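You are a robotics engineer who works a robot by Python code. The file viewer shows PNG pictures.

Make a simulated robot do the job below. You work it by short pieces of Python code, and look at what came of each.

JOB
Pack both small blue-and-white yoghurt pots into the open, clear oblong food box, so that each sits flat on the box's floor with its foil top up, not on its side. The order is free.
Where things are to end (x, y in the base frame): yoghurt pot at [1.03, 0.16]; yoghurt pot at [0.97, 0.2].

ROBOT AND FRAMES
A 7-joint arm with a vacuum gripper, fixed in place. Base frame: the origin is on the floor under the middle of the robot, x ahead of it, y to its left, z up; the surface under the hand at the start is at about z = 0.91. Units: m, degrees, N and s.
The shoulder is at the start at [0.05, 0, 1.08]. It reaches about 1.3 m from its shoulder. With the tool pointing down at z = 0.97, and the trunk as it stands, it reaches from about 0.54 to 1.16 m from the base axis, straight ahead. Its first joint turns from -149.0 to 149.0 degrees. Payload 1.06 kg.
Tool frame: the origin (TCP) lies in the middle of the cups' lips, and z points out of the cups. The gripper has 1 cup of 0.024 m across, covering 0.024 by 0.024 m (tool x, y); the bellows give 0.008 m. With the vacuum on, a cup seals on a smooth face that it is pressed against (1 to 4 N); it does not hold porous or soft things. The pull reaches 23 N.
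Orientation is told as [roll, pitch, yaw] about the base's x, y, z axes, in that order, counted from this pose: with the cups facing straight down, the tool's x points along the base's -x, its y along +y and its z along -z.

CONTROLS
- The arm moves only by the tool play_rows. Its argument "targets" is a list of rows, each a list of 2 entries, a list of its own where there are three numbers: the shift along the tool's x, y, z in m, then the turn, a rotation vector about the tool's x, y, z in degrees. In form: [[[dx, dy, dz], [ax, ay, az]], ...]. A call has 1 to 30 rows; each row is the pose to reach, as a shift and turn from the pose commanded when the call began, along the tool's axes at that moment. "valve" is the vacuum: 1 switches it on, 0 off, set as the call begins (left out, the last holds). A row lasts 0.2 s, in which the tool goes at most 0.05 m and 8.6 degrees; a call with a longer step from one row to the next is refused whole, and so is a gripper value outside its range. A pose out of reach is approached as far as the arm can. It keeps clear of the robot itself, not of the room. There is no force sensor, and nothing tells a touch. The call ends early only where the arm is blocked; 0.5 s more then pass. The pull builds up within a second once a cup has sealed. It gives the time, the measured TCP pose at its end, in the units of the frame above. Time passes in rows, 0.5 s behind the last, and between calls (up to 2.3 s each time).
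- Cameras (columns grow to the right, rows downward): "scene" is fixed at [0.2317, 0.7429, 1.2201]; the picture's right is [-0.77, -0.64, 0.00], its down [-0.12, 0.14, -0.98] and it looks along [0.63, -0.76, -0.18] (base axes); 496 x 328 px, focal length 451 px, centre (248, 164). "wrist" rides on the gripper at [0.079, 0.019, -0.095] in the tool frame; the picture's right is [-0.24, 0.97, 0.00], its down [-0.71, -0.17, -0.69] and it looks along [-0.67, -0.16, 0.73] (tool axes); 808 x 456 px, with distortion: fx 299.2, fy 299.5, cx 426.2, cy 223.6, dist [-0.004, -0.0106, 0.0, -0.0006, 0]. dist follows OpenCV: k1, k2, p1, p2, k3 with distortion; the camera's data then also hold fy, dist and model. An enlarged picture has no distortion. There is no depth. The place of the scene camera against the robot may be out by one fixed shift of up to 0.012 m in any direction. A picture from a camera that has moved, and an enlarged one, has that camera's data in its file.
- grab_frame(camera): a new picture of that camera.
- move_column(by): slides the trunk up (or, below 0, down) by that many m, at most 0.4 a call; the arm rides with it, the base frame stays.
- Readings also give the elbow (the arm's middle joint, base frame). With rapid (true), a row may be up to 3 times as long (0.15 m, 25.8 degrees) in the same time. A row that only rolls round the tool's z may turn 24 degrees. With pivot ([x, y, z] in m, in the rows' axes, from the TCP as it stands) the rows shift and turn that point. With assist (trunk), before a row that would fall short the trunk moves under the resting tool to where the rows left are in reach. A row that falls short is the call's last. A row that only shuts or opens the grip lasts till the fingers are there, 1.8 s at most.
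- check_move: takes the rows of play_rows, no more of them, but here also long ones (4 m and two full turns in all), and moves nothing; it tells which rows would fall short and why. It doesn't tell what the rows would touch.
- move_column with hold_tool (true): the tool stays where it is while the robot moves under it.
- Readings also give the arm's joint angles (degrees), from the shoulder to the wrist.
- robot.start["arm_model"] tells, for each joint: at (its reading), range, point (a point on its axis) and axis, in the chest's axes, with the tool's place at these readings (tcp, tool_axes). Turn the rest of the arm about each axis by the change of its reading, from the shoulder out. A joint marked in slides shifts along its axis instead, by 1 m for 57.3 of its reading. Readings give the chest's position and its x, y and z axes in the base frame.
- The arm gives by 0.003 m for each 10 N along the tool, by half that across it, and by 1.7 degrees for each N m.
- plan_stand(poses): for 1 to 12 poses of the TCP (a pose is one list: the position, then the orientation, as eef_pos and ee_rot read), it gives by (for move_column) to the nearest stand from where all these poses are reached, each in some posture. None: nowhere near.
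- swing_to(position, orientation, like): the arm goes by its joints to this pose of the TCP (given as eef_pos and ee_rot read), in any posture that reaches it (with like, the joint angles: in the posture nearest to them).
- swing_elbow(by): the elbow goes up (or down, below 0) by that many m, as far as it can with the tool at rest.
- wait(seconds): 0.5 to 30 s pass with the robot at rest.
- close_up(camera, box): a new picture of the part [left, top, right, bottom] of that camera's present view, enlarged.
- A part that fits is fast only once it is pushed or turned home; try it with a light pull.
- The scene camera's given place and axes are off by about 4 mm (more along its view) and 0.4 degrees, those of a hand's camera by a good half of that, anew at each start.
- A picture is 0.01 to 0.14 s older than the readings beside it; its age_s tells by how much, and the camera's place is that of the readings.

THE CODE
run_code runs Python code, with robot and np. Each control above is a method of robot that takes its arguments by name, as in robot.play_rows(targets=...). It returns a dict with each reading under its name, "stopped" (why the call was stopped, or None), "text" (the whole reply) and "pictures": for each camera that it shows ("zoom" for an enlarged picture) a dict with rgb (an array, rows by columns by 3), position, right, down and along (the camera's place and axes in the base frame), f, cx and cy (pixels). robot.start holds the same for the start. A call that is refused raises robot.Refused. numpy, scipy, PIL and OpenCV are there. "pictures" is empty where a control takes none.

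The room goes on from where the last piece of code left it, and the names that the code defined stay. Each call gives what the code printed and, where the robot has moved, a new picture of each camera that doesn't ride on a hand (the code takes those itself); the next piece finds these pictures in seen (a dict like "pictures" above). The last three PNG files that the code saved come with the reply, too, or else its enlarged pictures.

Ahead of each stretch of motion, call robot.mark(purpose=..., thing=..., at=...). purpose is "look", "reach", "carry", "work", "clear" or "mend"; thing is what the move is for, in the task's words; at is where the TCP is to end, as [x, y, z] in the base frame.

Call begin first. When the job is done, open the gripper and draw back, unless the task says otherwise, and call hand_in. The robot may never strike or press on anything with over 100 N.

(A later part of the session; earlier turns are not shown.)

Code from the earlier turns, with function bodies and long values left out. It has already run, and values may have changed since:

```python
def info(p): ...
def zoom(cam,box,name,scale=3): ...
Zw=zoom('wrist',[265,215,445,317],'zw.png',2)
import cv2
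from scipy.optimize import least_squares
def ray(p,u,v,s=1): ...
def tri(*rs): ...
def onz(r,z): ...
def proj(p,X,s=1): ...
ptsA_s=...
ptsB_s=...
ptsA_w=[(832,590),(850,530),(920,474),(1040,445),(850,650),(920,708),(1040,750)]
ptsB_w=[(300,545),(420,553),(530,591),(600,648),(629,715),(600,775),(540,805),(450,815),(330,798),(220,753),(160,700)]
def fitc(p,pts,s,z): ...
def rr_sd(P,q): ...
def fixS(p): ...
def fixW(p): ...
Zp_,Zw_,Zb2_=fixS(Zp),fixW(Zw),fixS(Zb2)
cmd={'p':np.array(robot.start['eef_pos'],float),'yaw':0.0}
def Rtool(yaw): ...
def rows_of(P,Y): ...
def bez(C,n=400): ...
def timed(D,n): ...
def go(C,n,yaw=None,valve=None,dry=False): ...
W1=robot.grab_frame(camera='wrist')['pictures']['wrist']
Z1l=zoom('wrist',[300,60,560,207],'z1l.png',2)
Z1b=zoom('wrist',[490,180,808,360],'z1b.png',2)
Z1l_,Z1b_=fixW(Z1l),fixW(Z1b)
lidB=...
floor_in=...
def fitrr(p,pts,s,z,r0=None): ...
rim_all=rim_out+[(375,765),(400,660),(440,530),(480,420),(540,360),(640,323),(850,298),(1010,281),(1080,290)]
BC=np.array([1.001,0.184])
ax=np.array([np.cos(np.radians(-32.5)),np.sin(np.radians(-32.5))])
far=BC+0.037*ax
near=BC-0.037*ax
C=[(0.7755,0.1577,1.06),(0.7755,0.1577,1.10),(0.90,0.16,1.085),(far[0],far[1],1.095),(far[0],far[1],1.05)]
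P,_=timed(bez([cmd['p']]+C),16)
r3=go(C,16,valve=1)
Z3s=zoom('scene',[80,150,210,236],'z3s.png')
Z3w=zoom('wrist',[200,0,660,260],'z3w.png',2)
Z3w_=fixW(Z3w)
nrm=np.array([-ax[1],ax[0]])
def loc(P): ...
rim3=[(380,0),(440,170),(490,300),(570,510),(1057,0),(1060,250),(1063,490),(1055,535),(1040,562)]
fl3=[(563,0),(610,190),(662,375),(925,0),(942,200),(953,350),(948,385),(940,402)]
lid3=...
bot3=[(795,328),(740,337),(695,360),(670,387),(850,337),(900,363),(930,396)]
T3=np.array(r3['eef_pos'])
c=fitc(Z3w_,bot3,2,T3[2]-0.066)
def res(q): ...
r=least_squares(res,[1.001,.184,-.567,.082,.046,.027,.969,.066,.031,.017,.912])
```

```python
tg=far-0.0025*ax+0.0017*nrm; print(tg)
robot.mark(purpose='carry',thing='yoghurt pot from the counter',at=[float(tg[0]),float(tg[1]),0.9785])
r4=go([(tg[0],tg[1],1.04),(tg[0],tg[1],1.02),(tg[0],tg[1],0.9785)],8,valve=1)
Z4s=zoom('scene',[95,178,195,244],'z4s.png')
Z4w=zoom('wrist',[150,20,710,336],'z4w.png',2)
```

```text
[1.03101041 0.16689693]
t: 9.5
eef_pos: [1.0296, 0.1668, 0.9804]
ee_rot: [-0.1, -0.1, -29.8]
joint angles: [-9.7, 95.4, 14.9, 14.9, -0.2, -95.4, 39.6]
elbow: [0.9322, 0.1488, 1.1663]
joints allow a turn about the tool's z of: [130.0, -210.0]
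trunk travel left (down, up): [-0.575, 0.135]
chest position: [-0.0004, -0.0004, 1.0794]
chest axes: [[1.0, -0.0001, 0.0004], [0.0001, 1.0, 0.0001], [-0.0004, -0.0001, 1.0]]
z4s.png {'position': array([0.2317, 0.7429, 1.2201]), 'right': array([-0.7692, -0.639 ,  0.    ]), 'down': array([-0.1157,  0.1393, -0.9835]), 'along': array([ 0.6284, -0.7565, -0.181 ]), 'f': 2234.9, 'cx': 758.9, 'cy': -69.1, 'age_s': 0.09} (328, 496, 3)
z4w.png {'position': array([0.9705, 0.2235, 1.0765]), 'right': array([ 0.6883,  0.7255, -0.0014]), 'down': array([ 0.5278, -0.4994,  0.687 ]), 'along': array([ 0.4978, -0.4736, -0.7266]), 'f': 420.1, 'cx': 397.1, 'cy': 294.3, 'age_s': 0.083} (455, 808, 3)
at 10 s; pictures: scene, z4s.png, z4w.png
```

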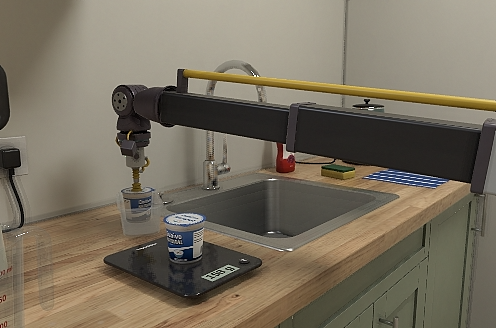

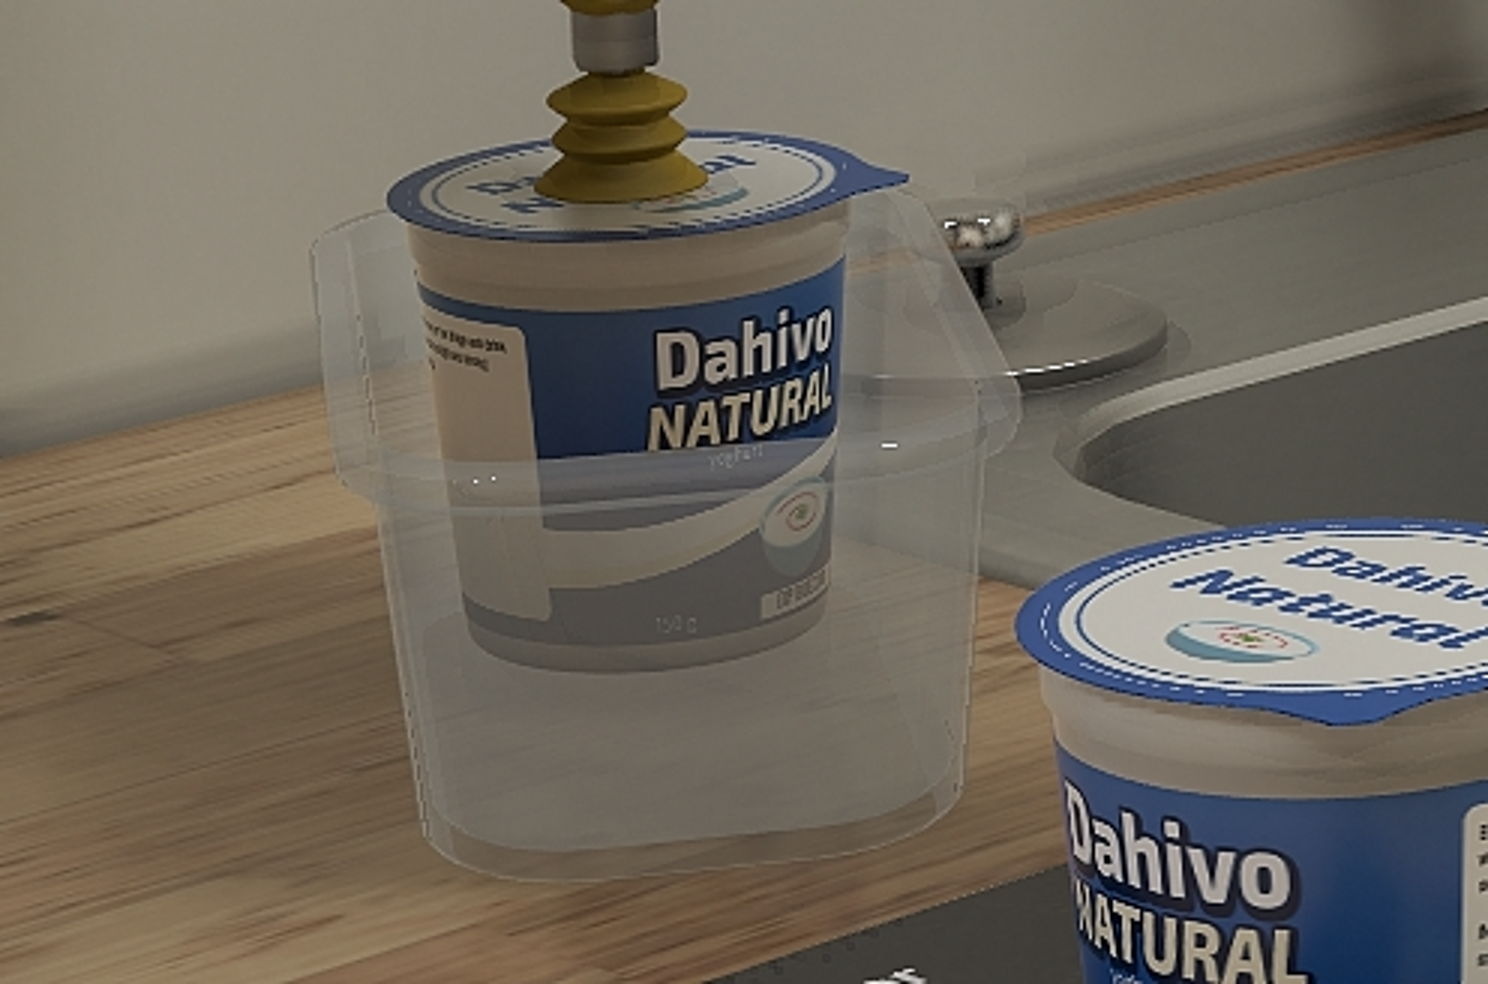

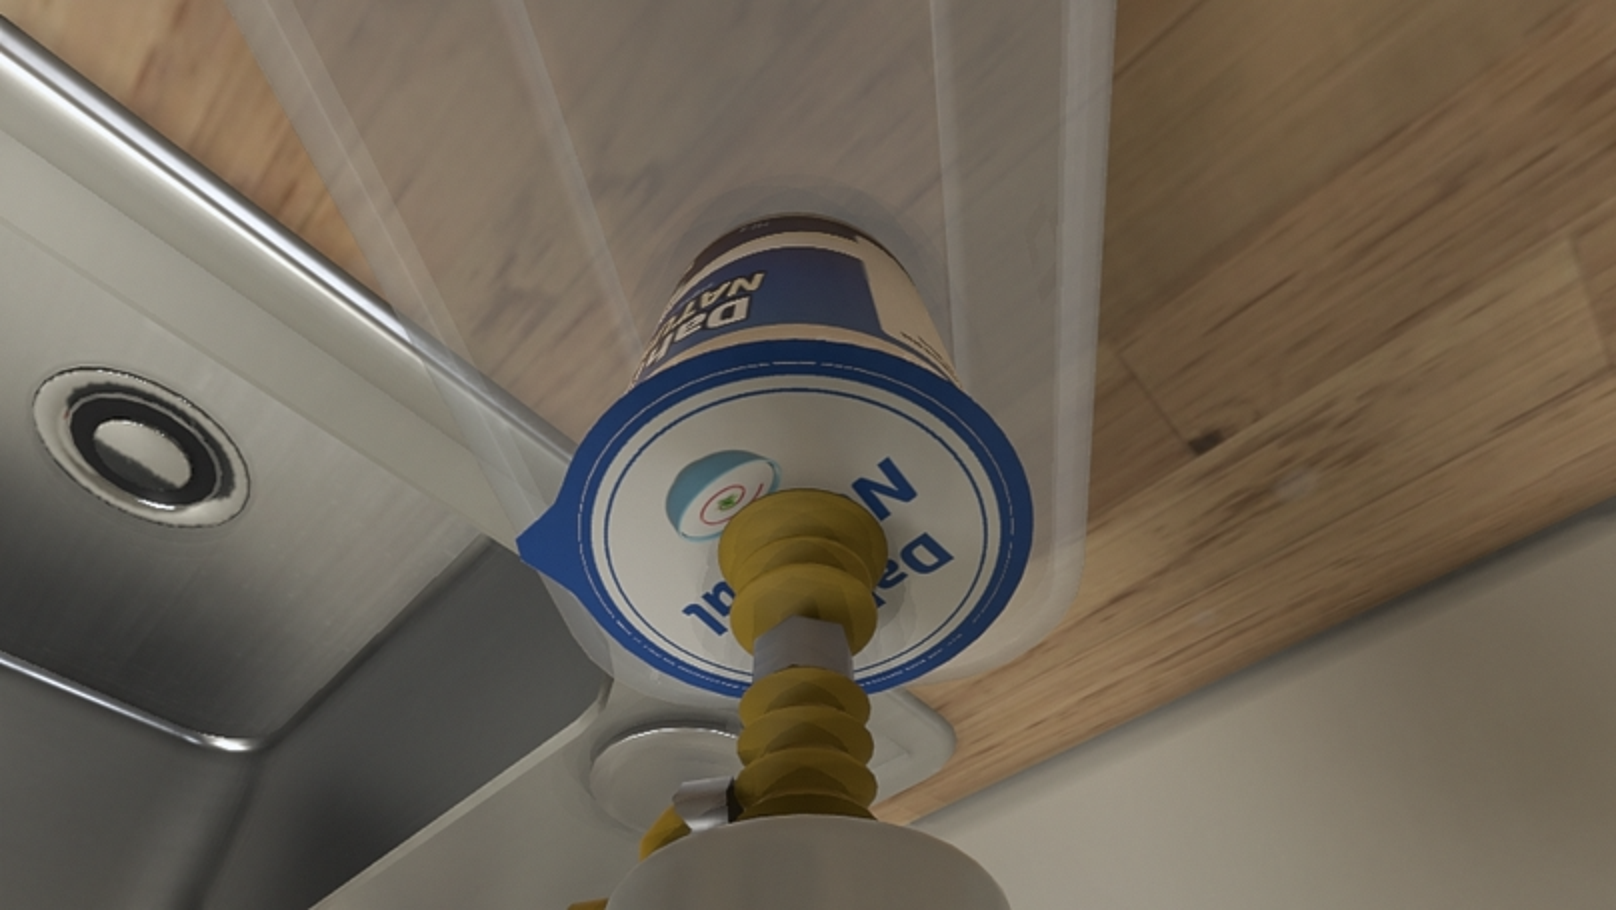

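```python
def fixW2(p):
    q=dict(p); q['position']=p['position']-0.0007*p['right']+0.002*p['along']; return q
Z4w_=fixW2(Z4w); T4=np.array(r4['eef_pos'])
lid4=[(795,339),(710,350),(635,388),(585,440),(880,351),(960,388),(1010,445),(1033,520),(1015,595),(970,648),(890,690),(610,635),(690,683)]
c=fitc(Z4w_,lid4,2,T4[2]); print('lid',c,loc(c[0][:2]),loc(T4))
rim4=[(225,0),(320,200),(420,380),(545,580),(585,650),(660,698),(1117,0),(1104,250),(1088,520),(1075,595),(1030,650),(940,685)]
def res(q):
    g=q[:6]
    return np.concatenate([rr_sd(np.array([onz(ray(fixW2(p),u,v,2),q[6])[:2] for u,v in pts]),g) for p,pts in ((Z1b,rim_all),(Z3w,rim3),(Z4w,rim4))])
r=least_squares(res,[1.001,.184,-.567,.082,.046,.027,.969]); print(r.x.round(4),r.fun.std(),loc(r.x[:2]))
# second pot
K=np.array([[W1['f'],0,W1['cx']],[0,W1['fy'],W1['cy']],[0,0,1]])
e=(np.array([(1190,0),(1230,42),(1280,62),(1340,65),(1410,48),(1487,0)],float)+.5)/2-.5
eu=cv2.undistortPoints(e[:,None],K,W1['dist'],P=K)[:,0]
def resl(q,views):
    return np.concatenate([np.linalg.norm(np.array([onz(ray(p,u,v,s),q[2])[:2] for u,v in pts])-q[:2],axis=1)-q[3] for p,pts,s in views])
for v in ([(fixW2(W1),eu,1),(fixW2(Zw),ptsA_w,2)],[(fixW2(W1),eu,1),(fixW2(Zw),ptsA_w,2),(Zp_,ptsA_s,3)]):
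    r=least_squares(resl,[.76,.273,.993,.0345],args=(v,)); print('A',r.x.round(4),r.fun.std().round(4))
for v in ([(fixW2(Z1l),lidB,2),(fixW2(Zw),ptsB_w,2)],[(fixW2(Z1l),lidB,2),(fixW2(Zw),ptsB_w,2),(Zp_,ptsB_s,3)]):
    r=least_squares(resl,[.775,.158,.977,.0345],args=(v,)); print('B',r.x.round(4),r.fun.std().round(4))
```

```text
lid (array([1.0312, 0.1652, 0.0349]), 0.0002) [[0.0356 0.0004]] [[0.0334 0.0009]]
[ 1.0006  0.1843 -0.5672  0.0813  0.0455  0.0265  0.97  ] 0.0006946169680026375 [[-0.0005  0.0001]]
A [0.759  0.2749 0.9943 0.0348] 0.0004
A [0.7591 0.2735 0.9936 0.0341] 0.0007
B [0.7762 0.1573 0.9757 0.0346] 0.0003
B [0.7769 0.1565 0.9745 0.0347] 0.0007
at 10 s; pictures: none, as the robot has not moved
```

```python
robot.mark(purpose='clear',thing='yoghurt pot from the counter',at=[float(tg[0]),float(tg[1]),0.980])
r=go([(tg[0],tg[1],0.980)],2,valve=0)
A=np.array([0.7584,0.2745])
C=[(tg[0],tg[1],1.06),(tg[0],tg[1],1.07),(A[0],A[1],1.08),(A[0],A[1],1.022)]
robot.mark(purpose='reach',thing='yoghurt pot on the scale',at=[float(A[0]),float(A[1]),0.9925])
r5=go(C,13,valve=0)
Z5l=zoom('wrist',[280,60,580,230],'z5l.png',2)
Z5s=zoom('scene',[100,178,230,264],'z5s.png')
```

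```text
t: 10.5
eef_pos: [1.0296, 0.167, 0.98]
ee_rot: [-0.1, -0.1, -29.8]
joint angles: [-9.7, 95.4, 14.9, 14.9, -0.1, -95.4, 39.6]
elbow: [0.9326, 0.1487, 1.1668]
joints allow a turn about the tool's z of: [130.0, -210.0]
trunk travel left (down, up): [-0.575, 0.135]
chest position: [-0.0, -0.0002, 1.0792]
chest axes: [[1.0, 0.0, 0.0], [0.0, 1.0, -0.0001], [0.0, 0.0001, 1.0]]
t: 13.5
eef_pos: [0.7579, 0.275, 1.0233]
ee_rot: [-0.1, -0.1, -29.8]
joint angles: [-21.3, 100.2, 8.4, 8.4, -0.2, -100.2, 51.2]
elbow: [0.6675, 0.2424, 1.1983]
joints allow a turn about the tool's z of: [120.0, -220.0]
trunk travel left (down, up): [-0.575, 0.135]
chest position: [0.0001, -0.0002, 1.0792]
chest axes: [[1.0, 0.0, -0.0001], [0.0, 1.0, -0.0001], [0.0001, 0.0001, 1.0]]
z5l.png {'position': array([0.698 , 0.3312, 1.1183]), 'right': array([ 0.6902,  0.7237, -0.0031]), 'down': array([ 0.5274, -0.5001,  0.6869]), 'along': array([ 0.4956, -0.4757, -0.7267]), 'f': 797.0, 'cx': 393.2, 'cy': 438.0, 'age_s': 0.083} (455, 808, 3)
z5s.png {'position': array([0.2317, 0.7429, 1.2201]), 'right': array([-0.7692, -0.639 ,  0.    ]), 'down': array([-0.1157,  0.1393, -0.9835]), 'along': array([ 0.6284, -0.7565, -0.181 ]), 'f': 1718.5, 'cx': 564.6, 'cy': -53.4, 'age_s': 0.09} (328, 496, 3)
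at 13 s; pictures: scene, z5l.png, z5s.png
```

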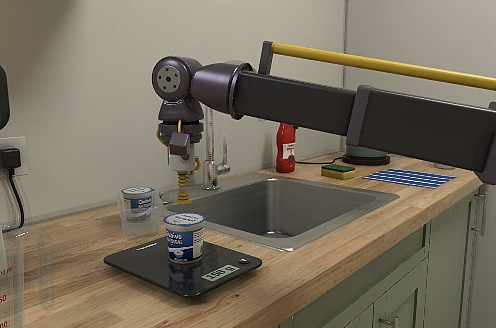

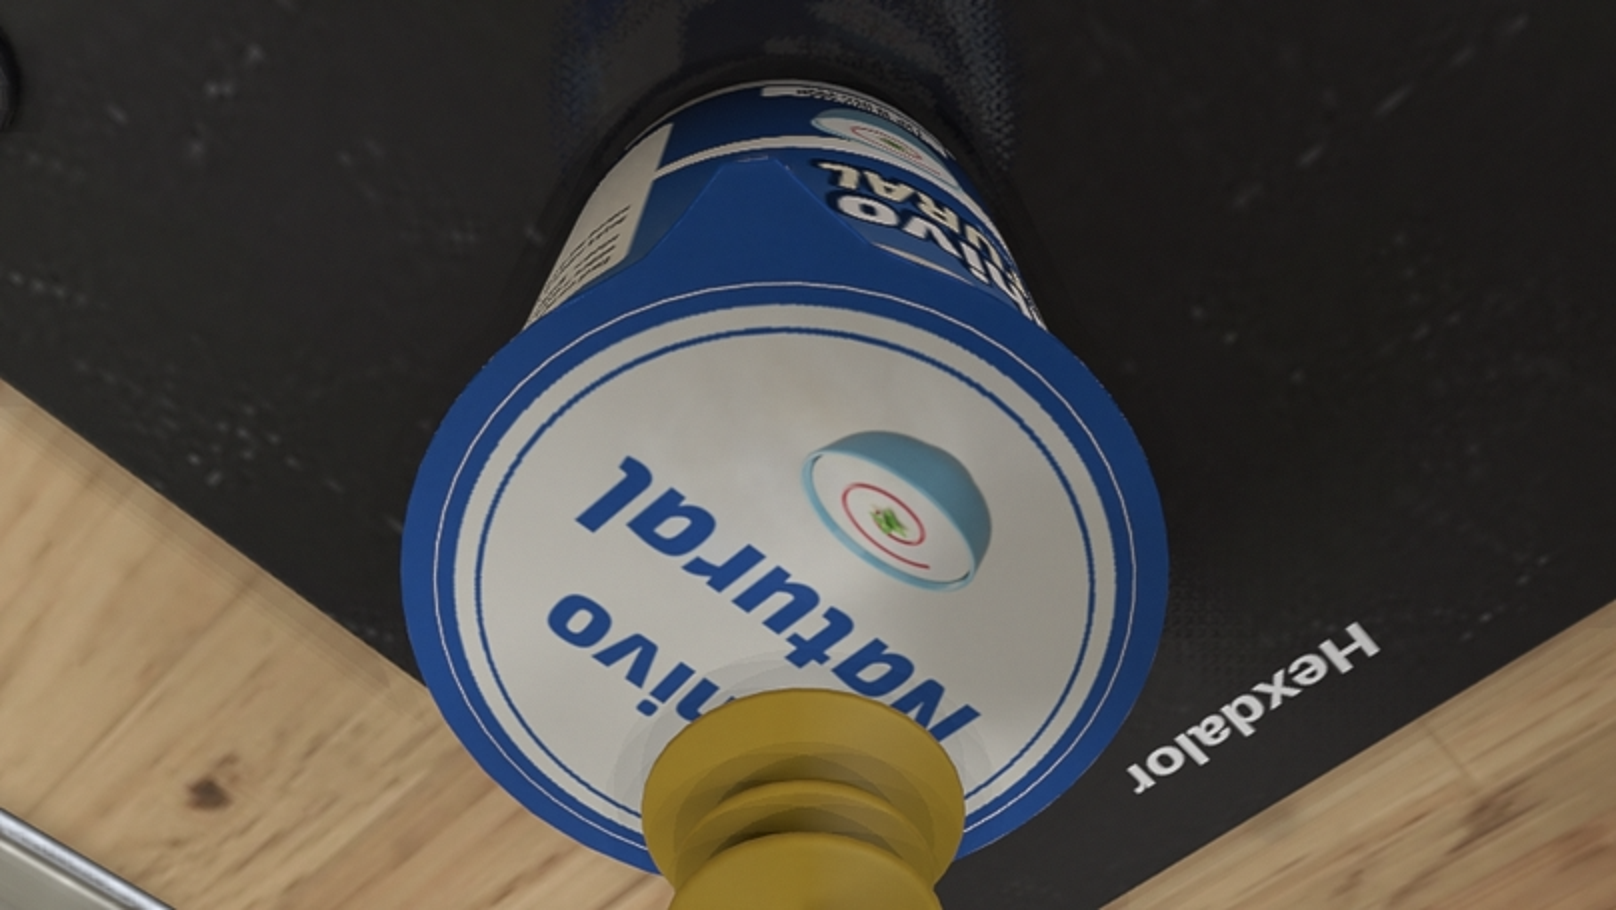

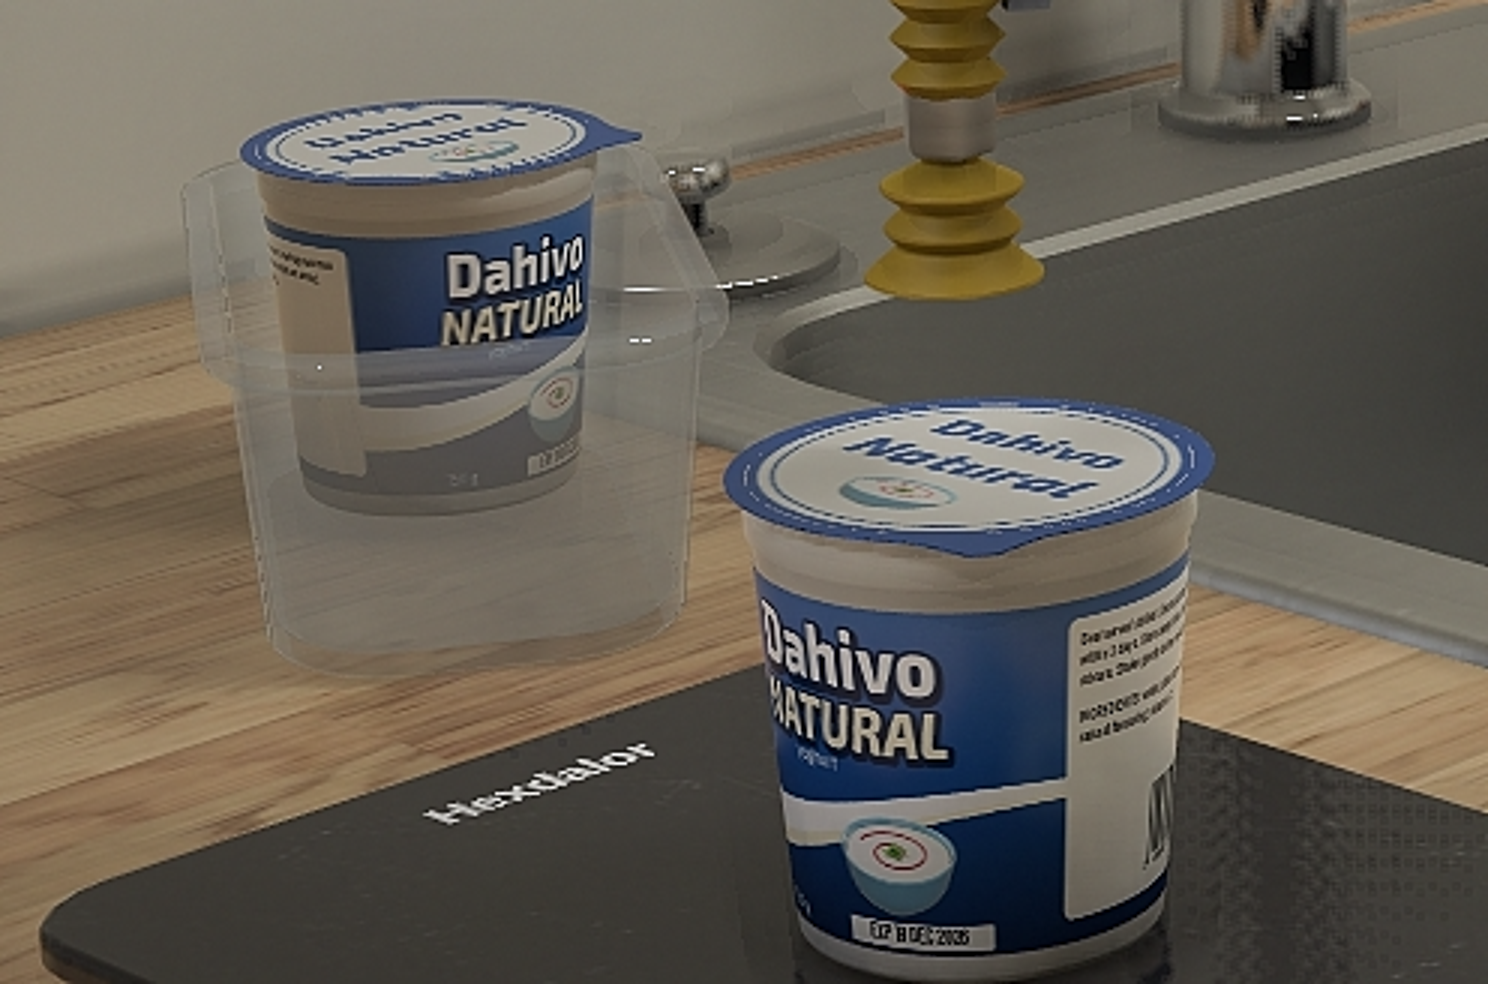

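```python
lid5=[(530,323),(460,398),(415,485),(401,570),(425,680),(490,775),(570,838),(650,872),(1050,332),(1115,405),(1157,490),(1169,575),(1150,680),(1095,770),(1020,833),(965,857)]
r=least_squares(resl,[.76,.273,.993,.0345],args=([(fixW2(Z5l),lid5,2),(fixW2(Zw),ptsA_w,2)],)); print('A',r.x.round(4),r.fun.std().round(4))
c=fitc(fixW2(Z5l),lid5,2,0.9945); print(c)
A=c[0][:2]; assert np.linalg.norm(A-[0.7584,0.2745])<0.004
robot.mark(purpose='reach',thing='yoghurt pot on the scale',at=[float(A[0]),float(A[1]),0.992])
r6=go([(A[0],A[1],1.01),(A[0],A[1],0.992)],5,valve=1)
Z6l=zoom('wrist',[280,110,580,280],'z6l.png',2)
Z6s=zoom('scene',[140,185,260,290],'z6s.png')
```

```text
A [0.7584 0.2727 0.9947 0.0343] 0.001
(array([0.7587, 0.2717, 0.0348]), 0.0002)
t: 14.7
eef_pos: [0.7593, 0.2716, 0.9952]
ee_rot: [0.1, -0.1, -30.0]
joint angles: [-21.0, 98.1, 8.2, 8.2, -0.1, -98.1, 50.9]
elbow: [0.6685, 0.238, 1.1737]
joints allow a turn about the tool's z of: [120.0, -220.0]
trunk travel left (down, up): [-0.575, 0.135]
chest position: [-0.0004, -0.0005, 1.0794]
chest axes: [[1.0, -0.0001, 0.0005], [0.0001, 1.0, 0.0002], [-0.0005, -0.0002, 1.0]]
z6l.png {'position': array([0.6997, 0.3268, 1.091 ]), 'right': array([6.894e-01, 7.244e-01, 5.000e-04]), 'down': array([ 0.5271, -0.5022,  0.6855]), 'along': array([ 0.4969, -0.4723, -0.728 ]), 'f': 799.3, 'cx': 393.3, 'cy': 304.4, 'age_s': 0.094} (455, 808, 3)
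z6s.png {'position': array([0.2317, 0.7429, 1.2201]), 'right': array([-0.7692, -0.639 ,  0.    ]), 'down': array([-0.1157,  0.1393, -0.9835]), 'along': array([ 0.6284, -0.7565, -0.181 ]), 'f': 1407.5, 'cx': 397.9, 'cy': -65.6, 'age_s': 0.101} (328, 496, 3)
at 15 s; pictures: scene, z6l.png, z6s.png
```

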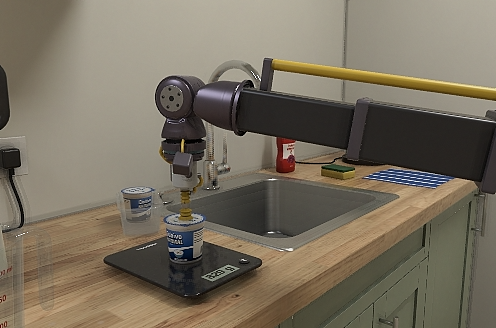

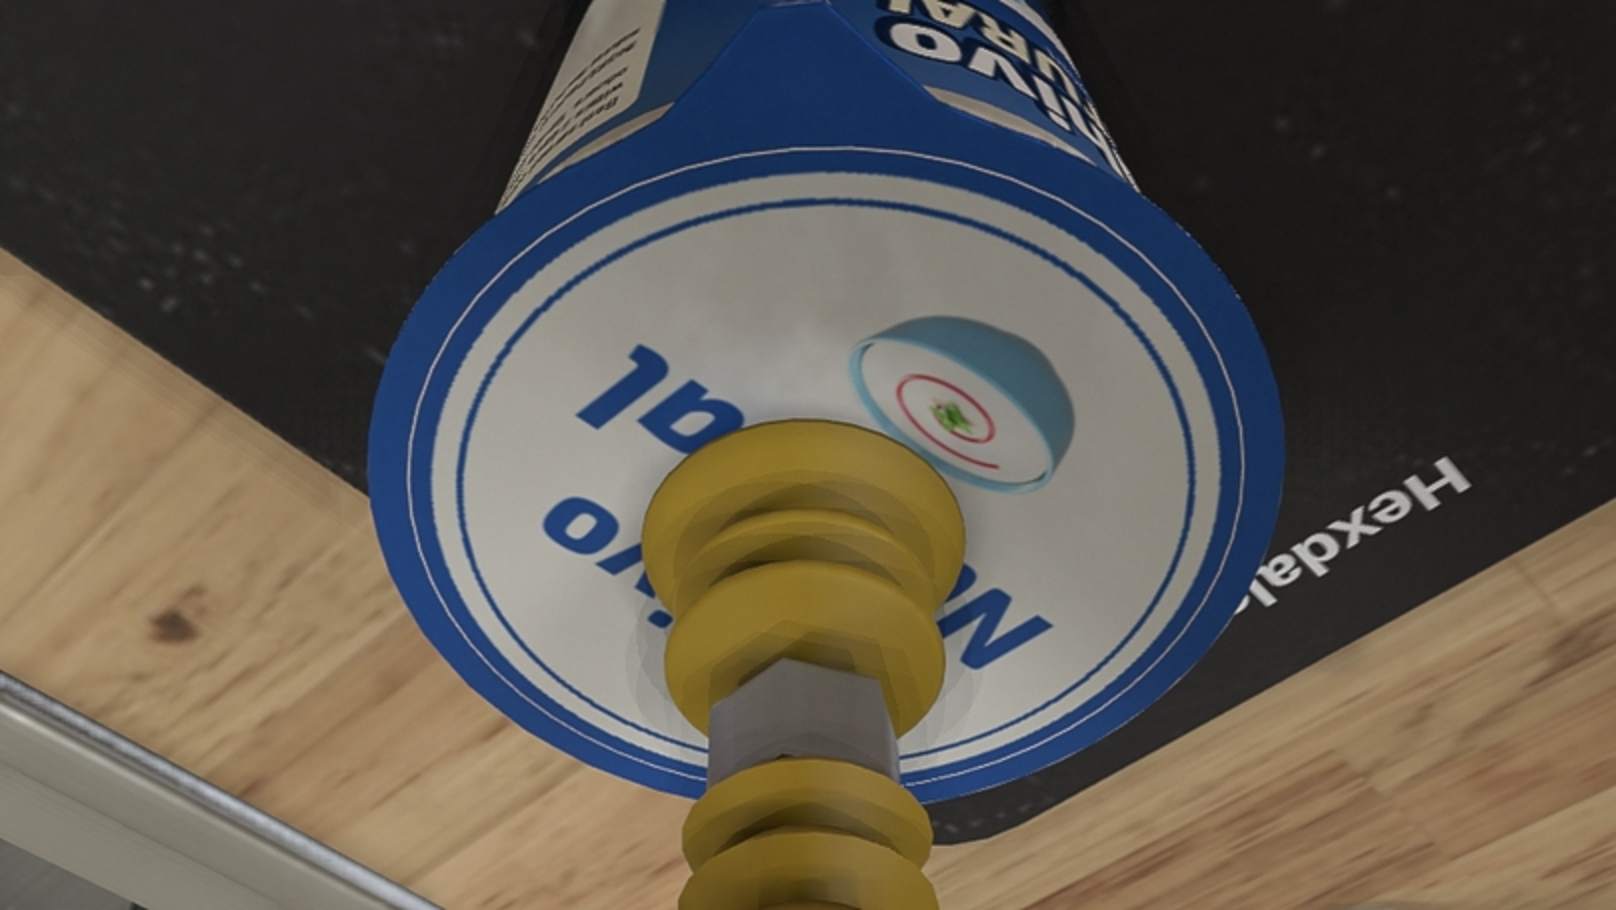

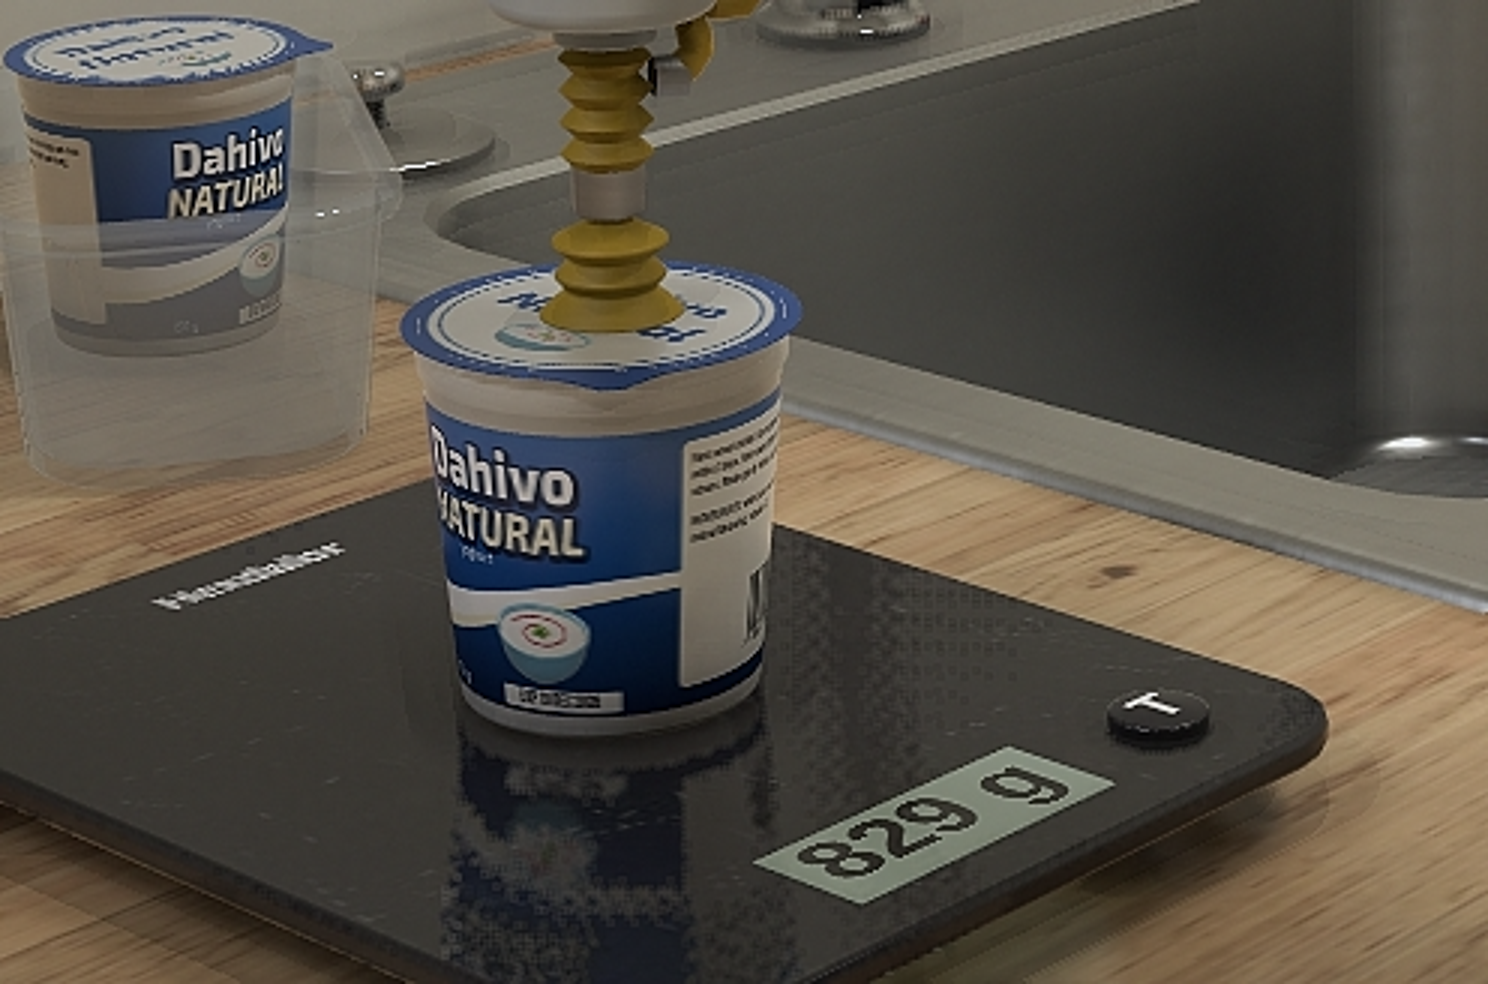

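```python
lid6=[(497,212),(430,285),(385,370),(368,470),(385,570),(440,665),(520,735),(610,778),(695,799),(1140,195),(1215,262),(1265,350),(1285,450),(1270,555),(1220,650),(1130,730),(1030,782),(935,801)]
T6=np.array(r6['eef_pos'])
c=fitc(fixW2(Z6l),lid6,2,T6[2]); offA=c[0][:2]-T6[:2]; print(c,offA)
near=BC-0.0378*ax; tA=near-offA; print(near,tA)
C=[(A[0],A[1],1.06),(A[0],A[1],1.09),((A[0]+tA[0])/2,(A[1]+tA[1])/2,1.08),(tA[0],tA[1],1.095),(tA[0],tA[1],1.052)]
P,_=timed(bez([cmd['p']]+C),14); print(P.round(3))
assert all(p[2]>1.05 for p in P if p[0]>0.84)
robot.mark(purpose='carry',thing='yoghurt pot from the scale',at=[float(tA[0]),float(tA[1]),0.979])
r7=go(C,14,valve=1)
Z7s=zoom('scene',[80,155,210,241],'z7s.png')
Z7w=zoom('wrist',[170,0,690,293],'z7w.png',2)
```

```text
(array([0.7605, 0.2722, 0.035 ]), 0.0004) [0.0012 0.0006]
[0.9691198  0.20430993] [0.9679198  0.20370993]
[[0.759 0.272 0.996]
 [0.759 0.272 1.006]
 [0.76  0.271 1.024]
 [0.766 0.269 1.046]
 [0.784 0.264 1.065]
 [0.811 0.255 1.075]
 [0.842 0.245 1.08 ]
 [0.872 0.235 1.082]
 [0.901 0.225 1.081]
 [0.927 0.217 1.079]
 [0.949 0.21  1.073]
 [0.963 0.205 1.065]
 [0.968 0.204 1.056]
 [0.968 0.204 1.052]]
t: 17.8
eef_pos: [0.9681, 0.2034, 1.0529]
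ee_rot: [0.0, -0.1, -30.0]
joint angles: [-12.5, 100.0, 13.6, 13.6, -0.2, -100.0, 42.4]
elbow: [0.873, 0.182, 1.2261]
joints allow a turn about the tool's z of: [130.0, -210.0]
trunk travel left (down, up): [-0.575, 0.135]
chest position: [0.0001, -0.0002, 1.0792]
chest axes: [[1.0, 0.0, -0.0001], [0.0, 1.0, -0.0001], [0.0001, 0.0001, 1.0]]
z7s.png {'position': array([0.2317, 0.7429, 1.2201]), 'right': array([-0.7692, -0.639 ,  0.    ]), 'down': array([-0.1157,  0.1393, -0.9835]), 'along': array([ 0.6284, -0.7565, -0.181 ]), 'f': 1718.5, 'cx': 640.8, 'cy': 34.3, 'age_s': 0.088} (328, 496, 3)
z7w.png {'position': array([0.9095, 0.2599, 1.1474]), 'right': array([ 0.6902,  0.7235, -0.0028]), 'down': array([ 0.5275, -0.5005,  0.6865]), 'along': array([ 0.4953, -0.4754, -0.7272]), 'f': 452.9, 'cx': 396.7, 'cy': 348.4, 'age_s': 0.081} (455, 808, 3)
at 18 s; pictures: scene, z7s.png, z7w.png
```

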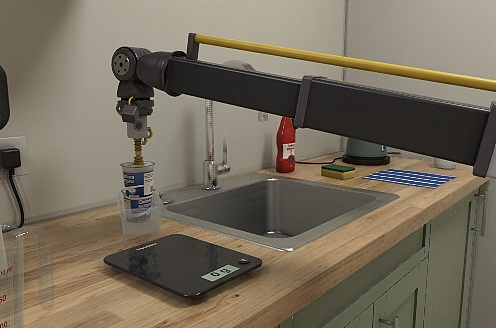

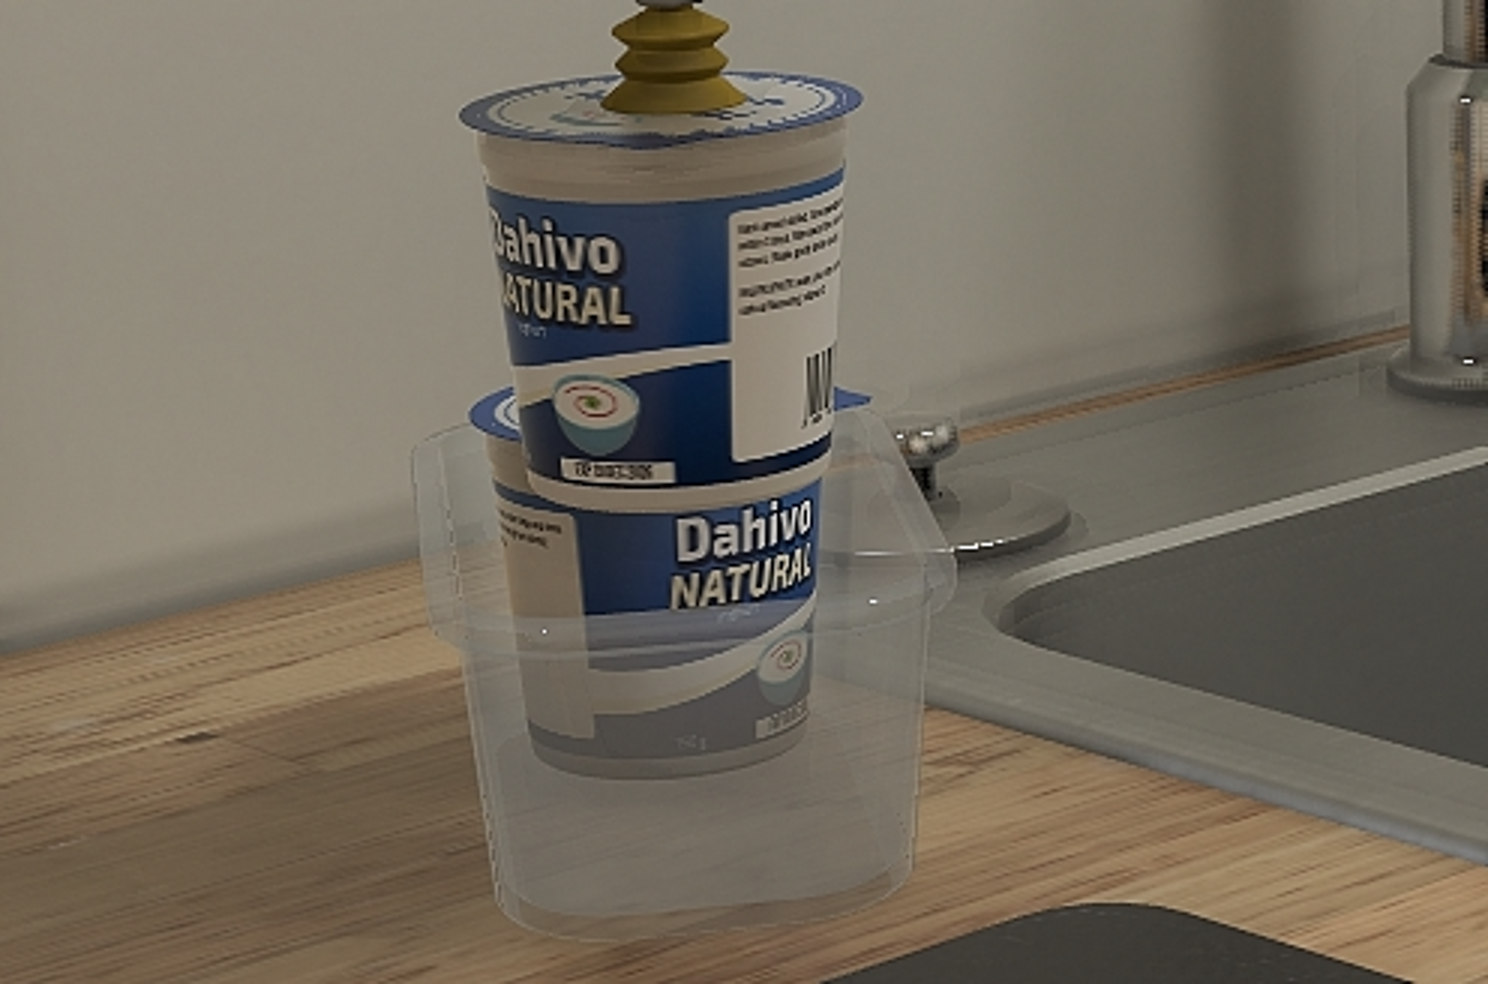

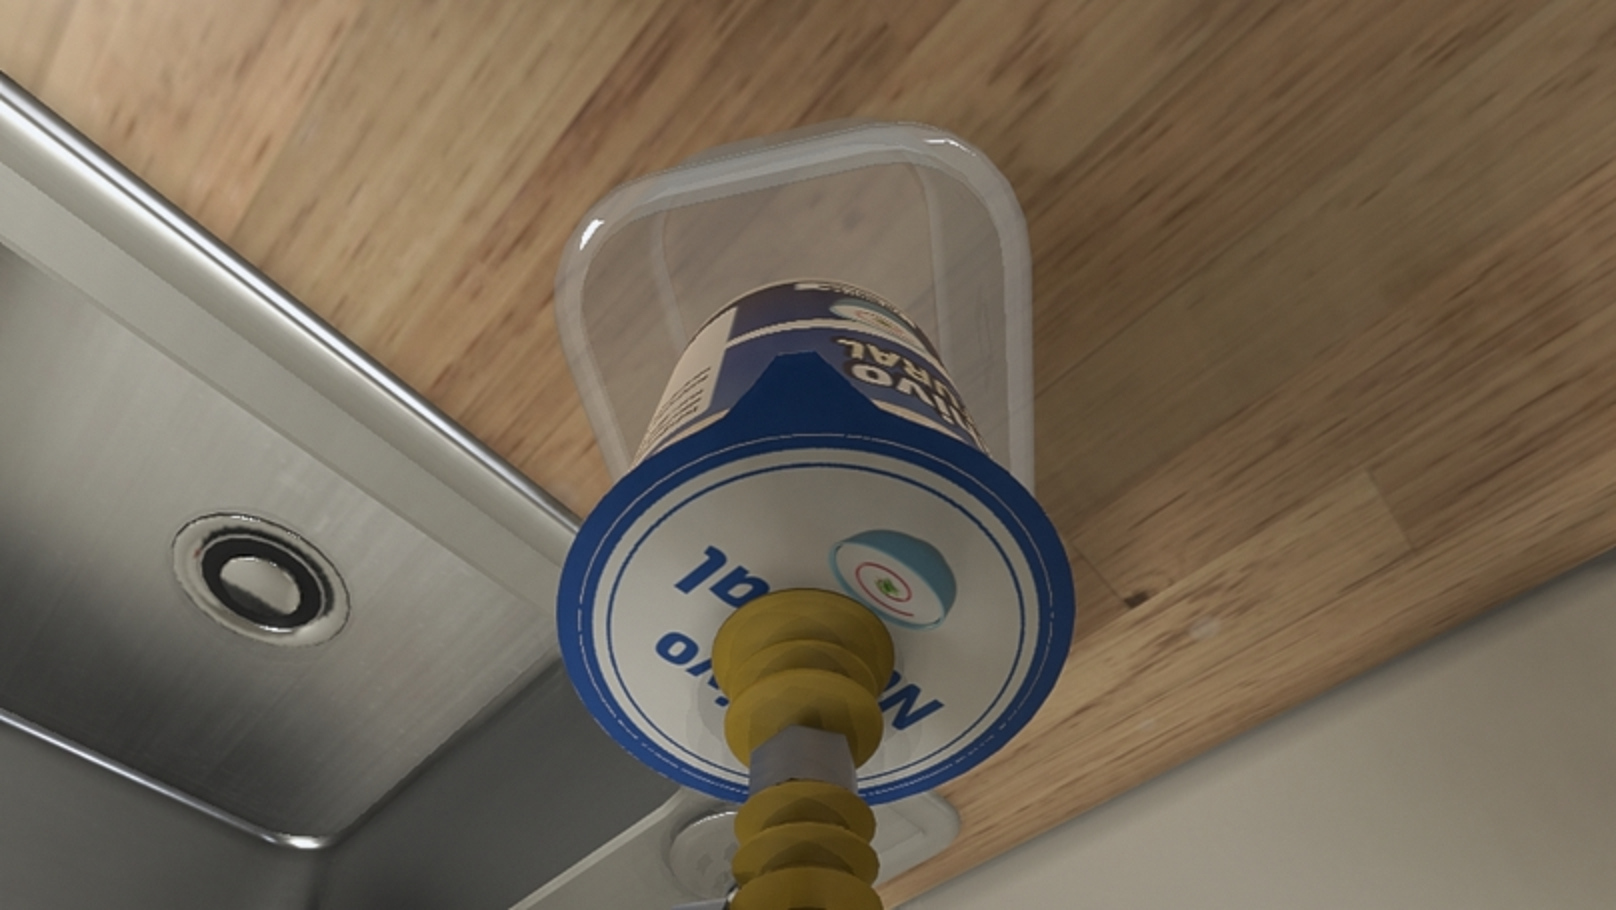

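```python
Z7=fixW2(Z7w); T7=np.array(r7['eef_pos'])
out7=[(556,285),(570,235),(610,192),(680,167),(800,140),(890,122),(950,132),(1000,172),(1028,230),(1033,330),(1034,470),(580,385),(608,470)]
in7=[(580,295),(597,252),(640,220),(760,190),(890,162),(945,172),(985,210),(1003,270),(1008,400),(600,375)]
print(loc([onz(ray(Z7,*p,2),0.970) for p in out7]).tolist())
print(loc([onz(ray(Z7,*p,2),0.970) for p in in7]).tolist())
lid7=[(632,470),(580,530),(556,615),(575,690),(630,755),(700,793),(990,455),(1045,515),(1075,595),(1060,675),(1010,745),(940,790),(880,805)]
c=fitc(Z7,lid7,2,T7[2]); print('lid',c,loc(c[0][:2]),loc(T7))
bot7=[(815,279),(760,288),(715,312),(690,340),(870,288),(910,315),(935,345)]
c=fitc(Z7,bot7,2,T7[2]-0.066); print('bot',c,loc(c[0][:2]))
```

```text
[[-0.0664, -0.0419], [-0.0741, -0.0362], [-0.0794, -0.0268], [-0.0807, -0.0137], [-0.0807, 0.0073], [-0.0804, 0.0226], [-0.077, 0.0323], [-0.0694, 0.0403], [-0.059, 0.0448], [-0.0407, 0.0454], [-0.0102, 0.0452], [-0.0471, -0.0443], [-0.0278, -0.0451]]
[[-0.0638, -0.0381], [-0.0704, -0.0324], [-0.074, -0.023], [-0.0746, -0.001], [-0.0745, 0.0218], [-0.0712, 0.031], [-0.0638, 0.0374], [-0.053, 0.0402], [-0.0273, 0.0402], [-0.0483, -0.0397]]
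lid (array([0.969 , 0.2057, 0.0344]), 0.0002) [[-0.0386  0.0011]] [[-0.0382 -0.0013]]
bot (array([0.9699, 0.2049, 0.027 ]), 0.0001) [[-0.0375  0.0009]]
at 18 s; pictures: none, as the robot has not moved
```

```python
tg2=tA+0.0013*ax-0.0003*nrm; print(tg2)
robot.mark(purpose='carry',thing='yoghurt pot from the scale',at=[float(tg2[0]),float(tg2[1]),0.9785])
r8=go([(tg2[0],tg2[1],1.04),(tg2[0],tg2[1],1.02),(tg2[0],tg2[1],0.9785)],9,valve=1)
Z8s=zoom('scene',[95,178,195,244],'z8s.png')
Z8w=zoom('wrist',[150,20,710,336],'z8w.png',2)
```

```text
[0.96885502 0.20275842]
t: 19.8
eef_pos: [0.9677, 0.2017, 0.982]
ee_rot: [0.0, -0.1, -30.0]
joint angles: [-12.5, 95.7, 13.3, 13.3, -0.1, -95.7, 42.4]
elbow: [0.8711, 0.1826, 1.1646]
joints allow a turn about the tool's z of: [130.0, -210.0]
trunk travel left (down, up): [-0.575, 0.135]
chest position: [-0.0005, -0.0003, 1.0794]
chest axes: [[1.0, 0.0, 0.0005], [0.0, 1.0, 0.0], [-0.0005, 0.0, 1.0]]
z8s.png {'position': array([0.2317, 0.7429, 1.2201]), 'right': array([-0.7692, -0.639 ,  0.    ]), 'down': array([-0.1157,  0.1393, -0.9835]), 'along': array([ 0.6284, -0.7565, -0.181 ]), 'f': 2234.9, 'cx': 758.9, 'cy': -69.1, 'age_s': 0.08} (328, 496, 3)
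z8w.png {'position': array([0.9076, 0.2598, 1.0761]), 'right': array([ 0.6888,  0.725 , -0.0022]), 'down': array([ 0.5288, -0.5003,  0.6857]), 'along': array([ 0.4961, -0.4735, -0.7279]), 'f': 420.1, 'cx': 397.1, 'cy': 294.3, 'age_s': 0.106} (455, 808, 3)
at 20 s; pictures: scene, z8s.png, z8w.png
```

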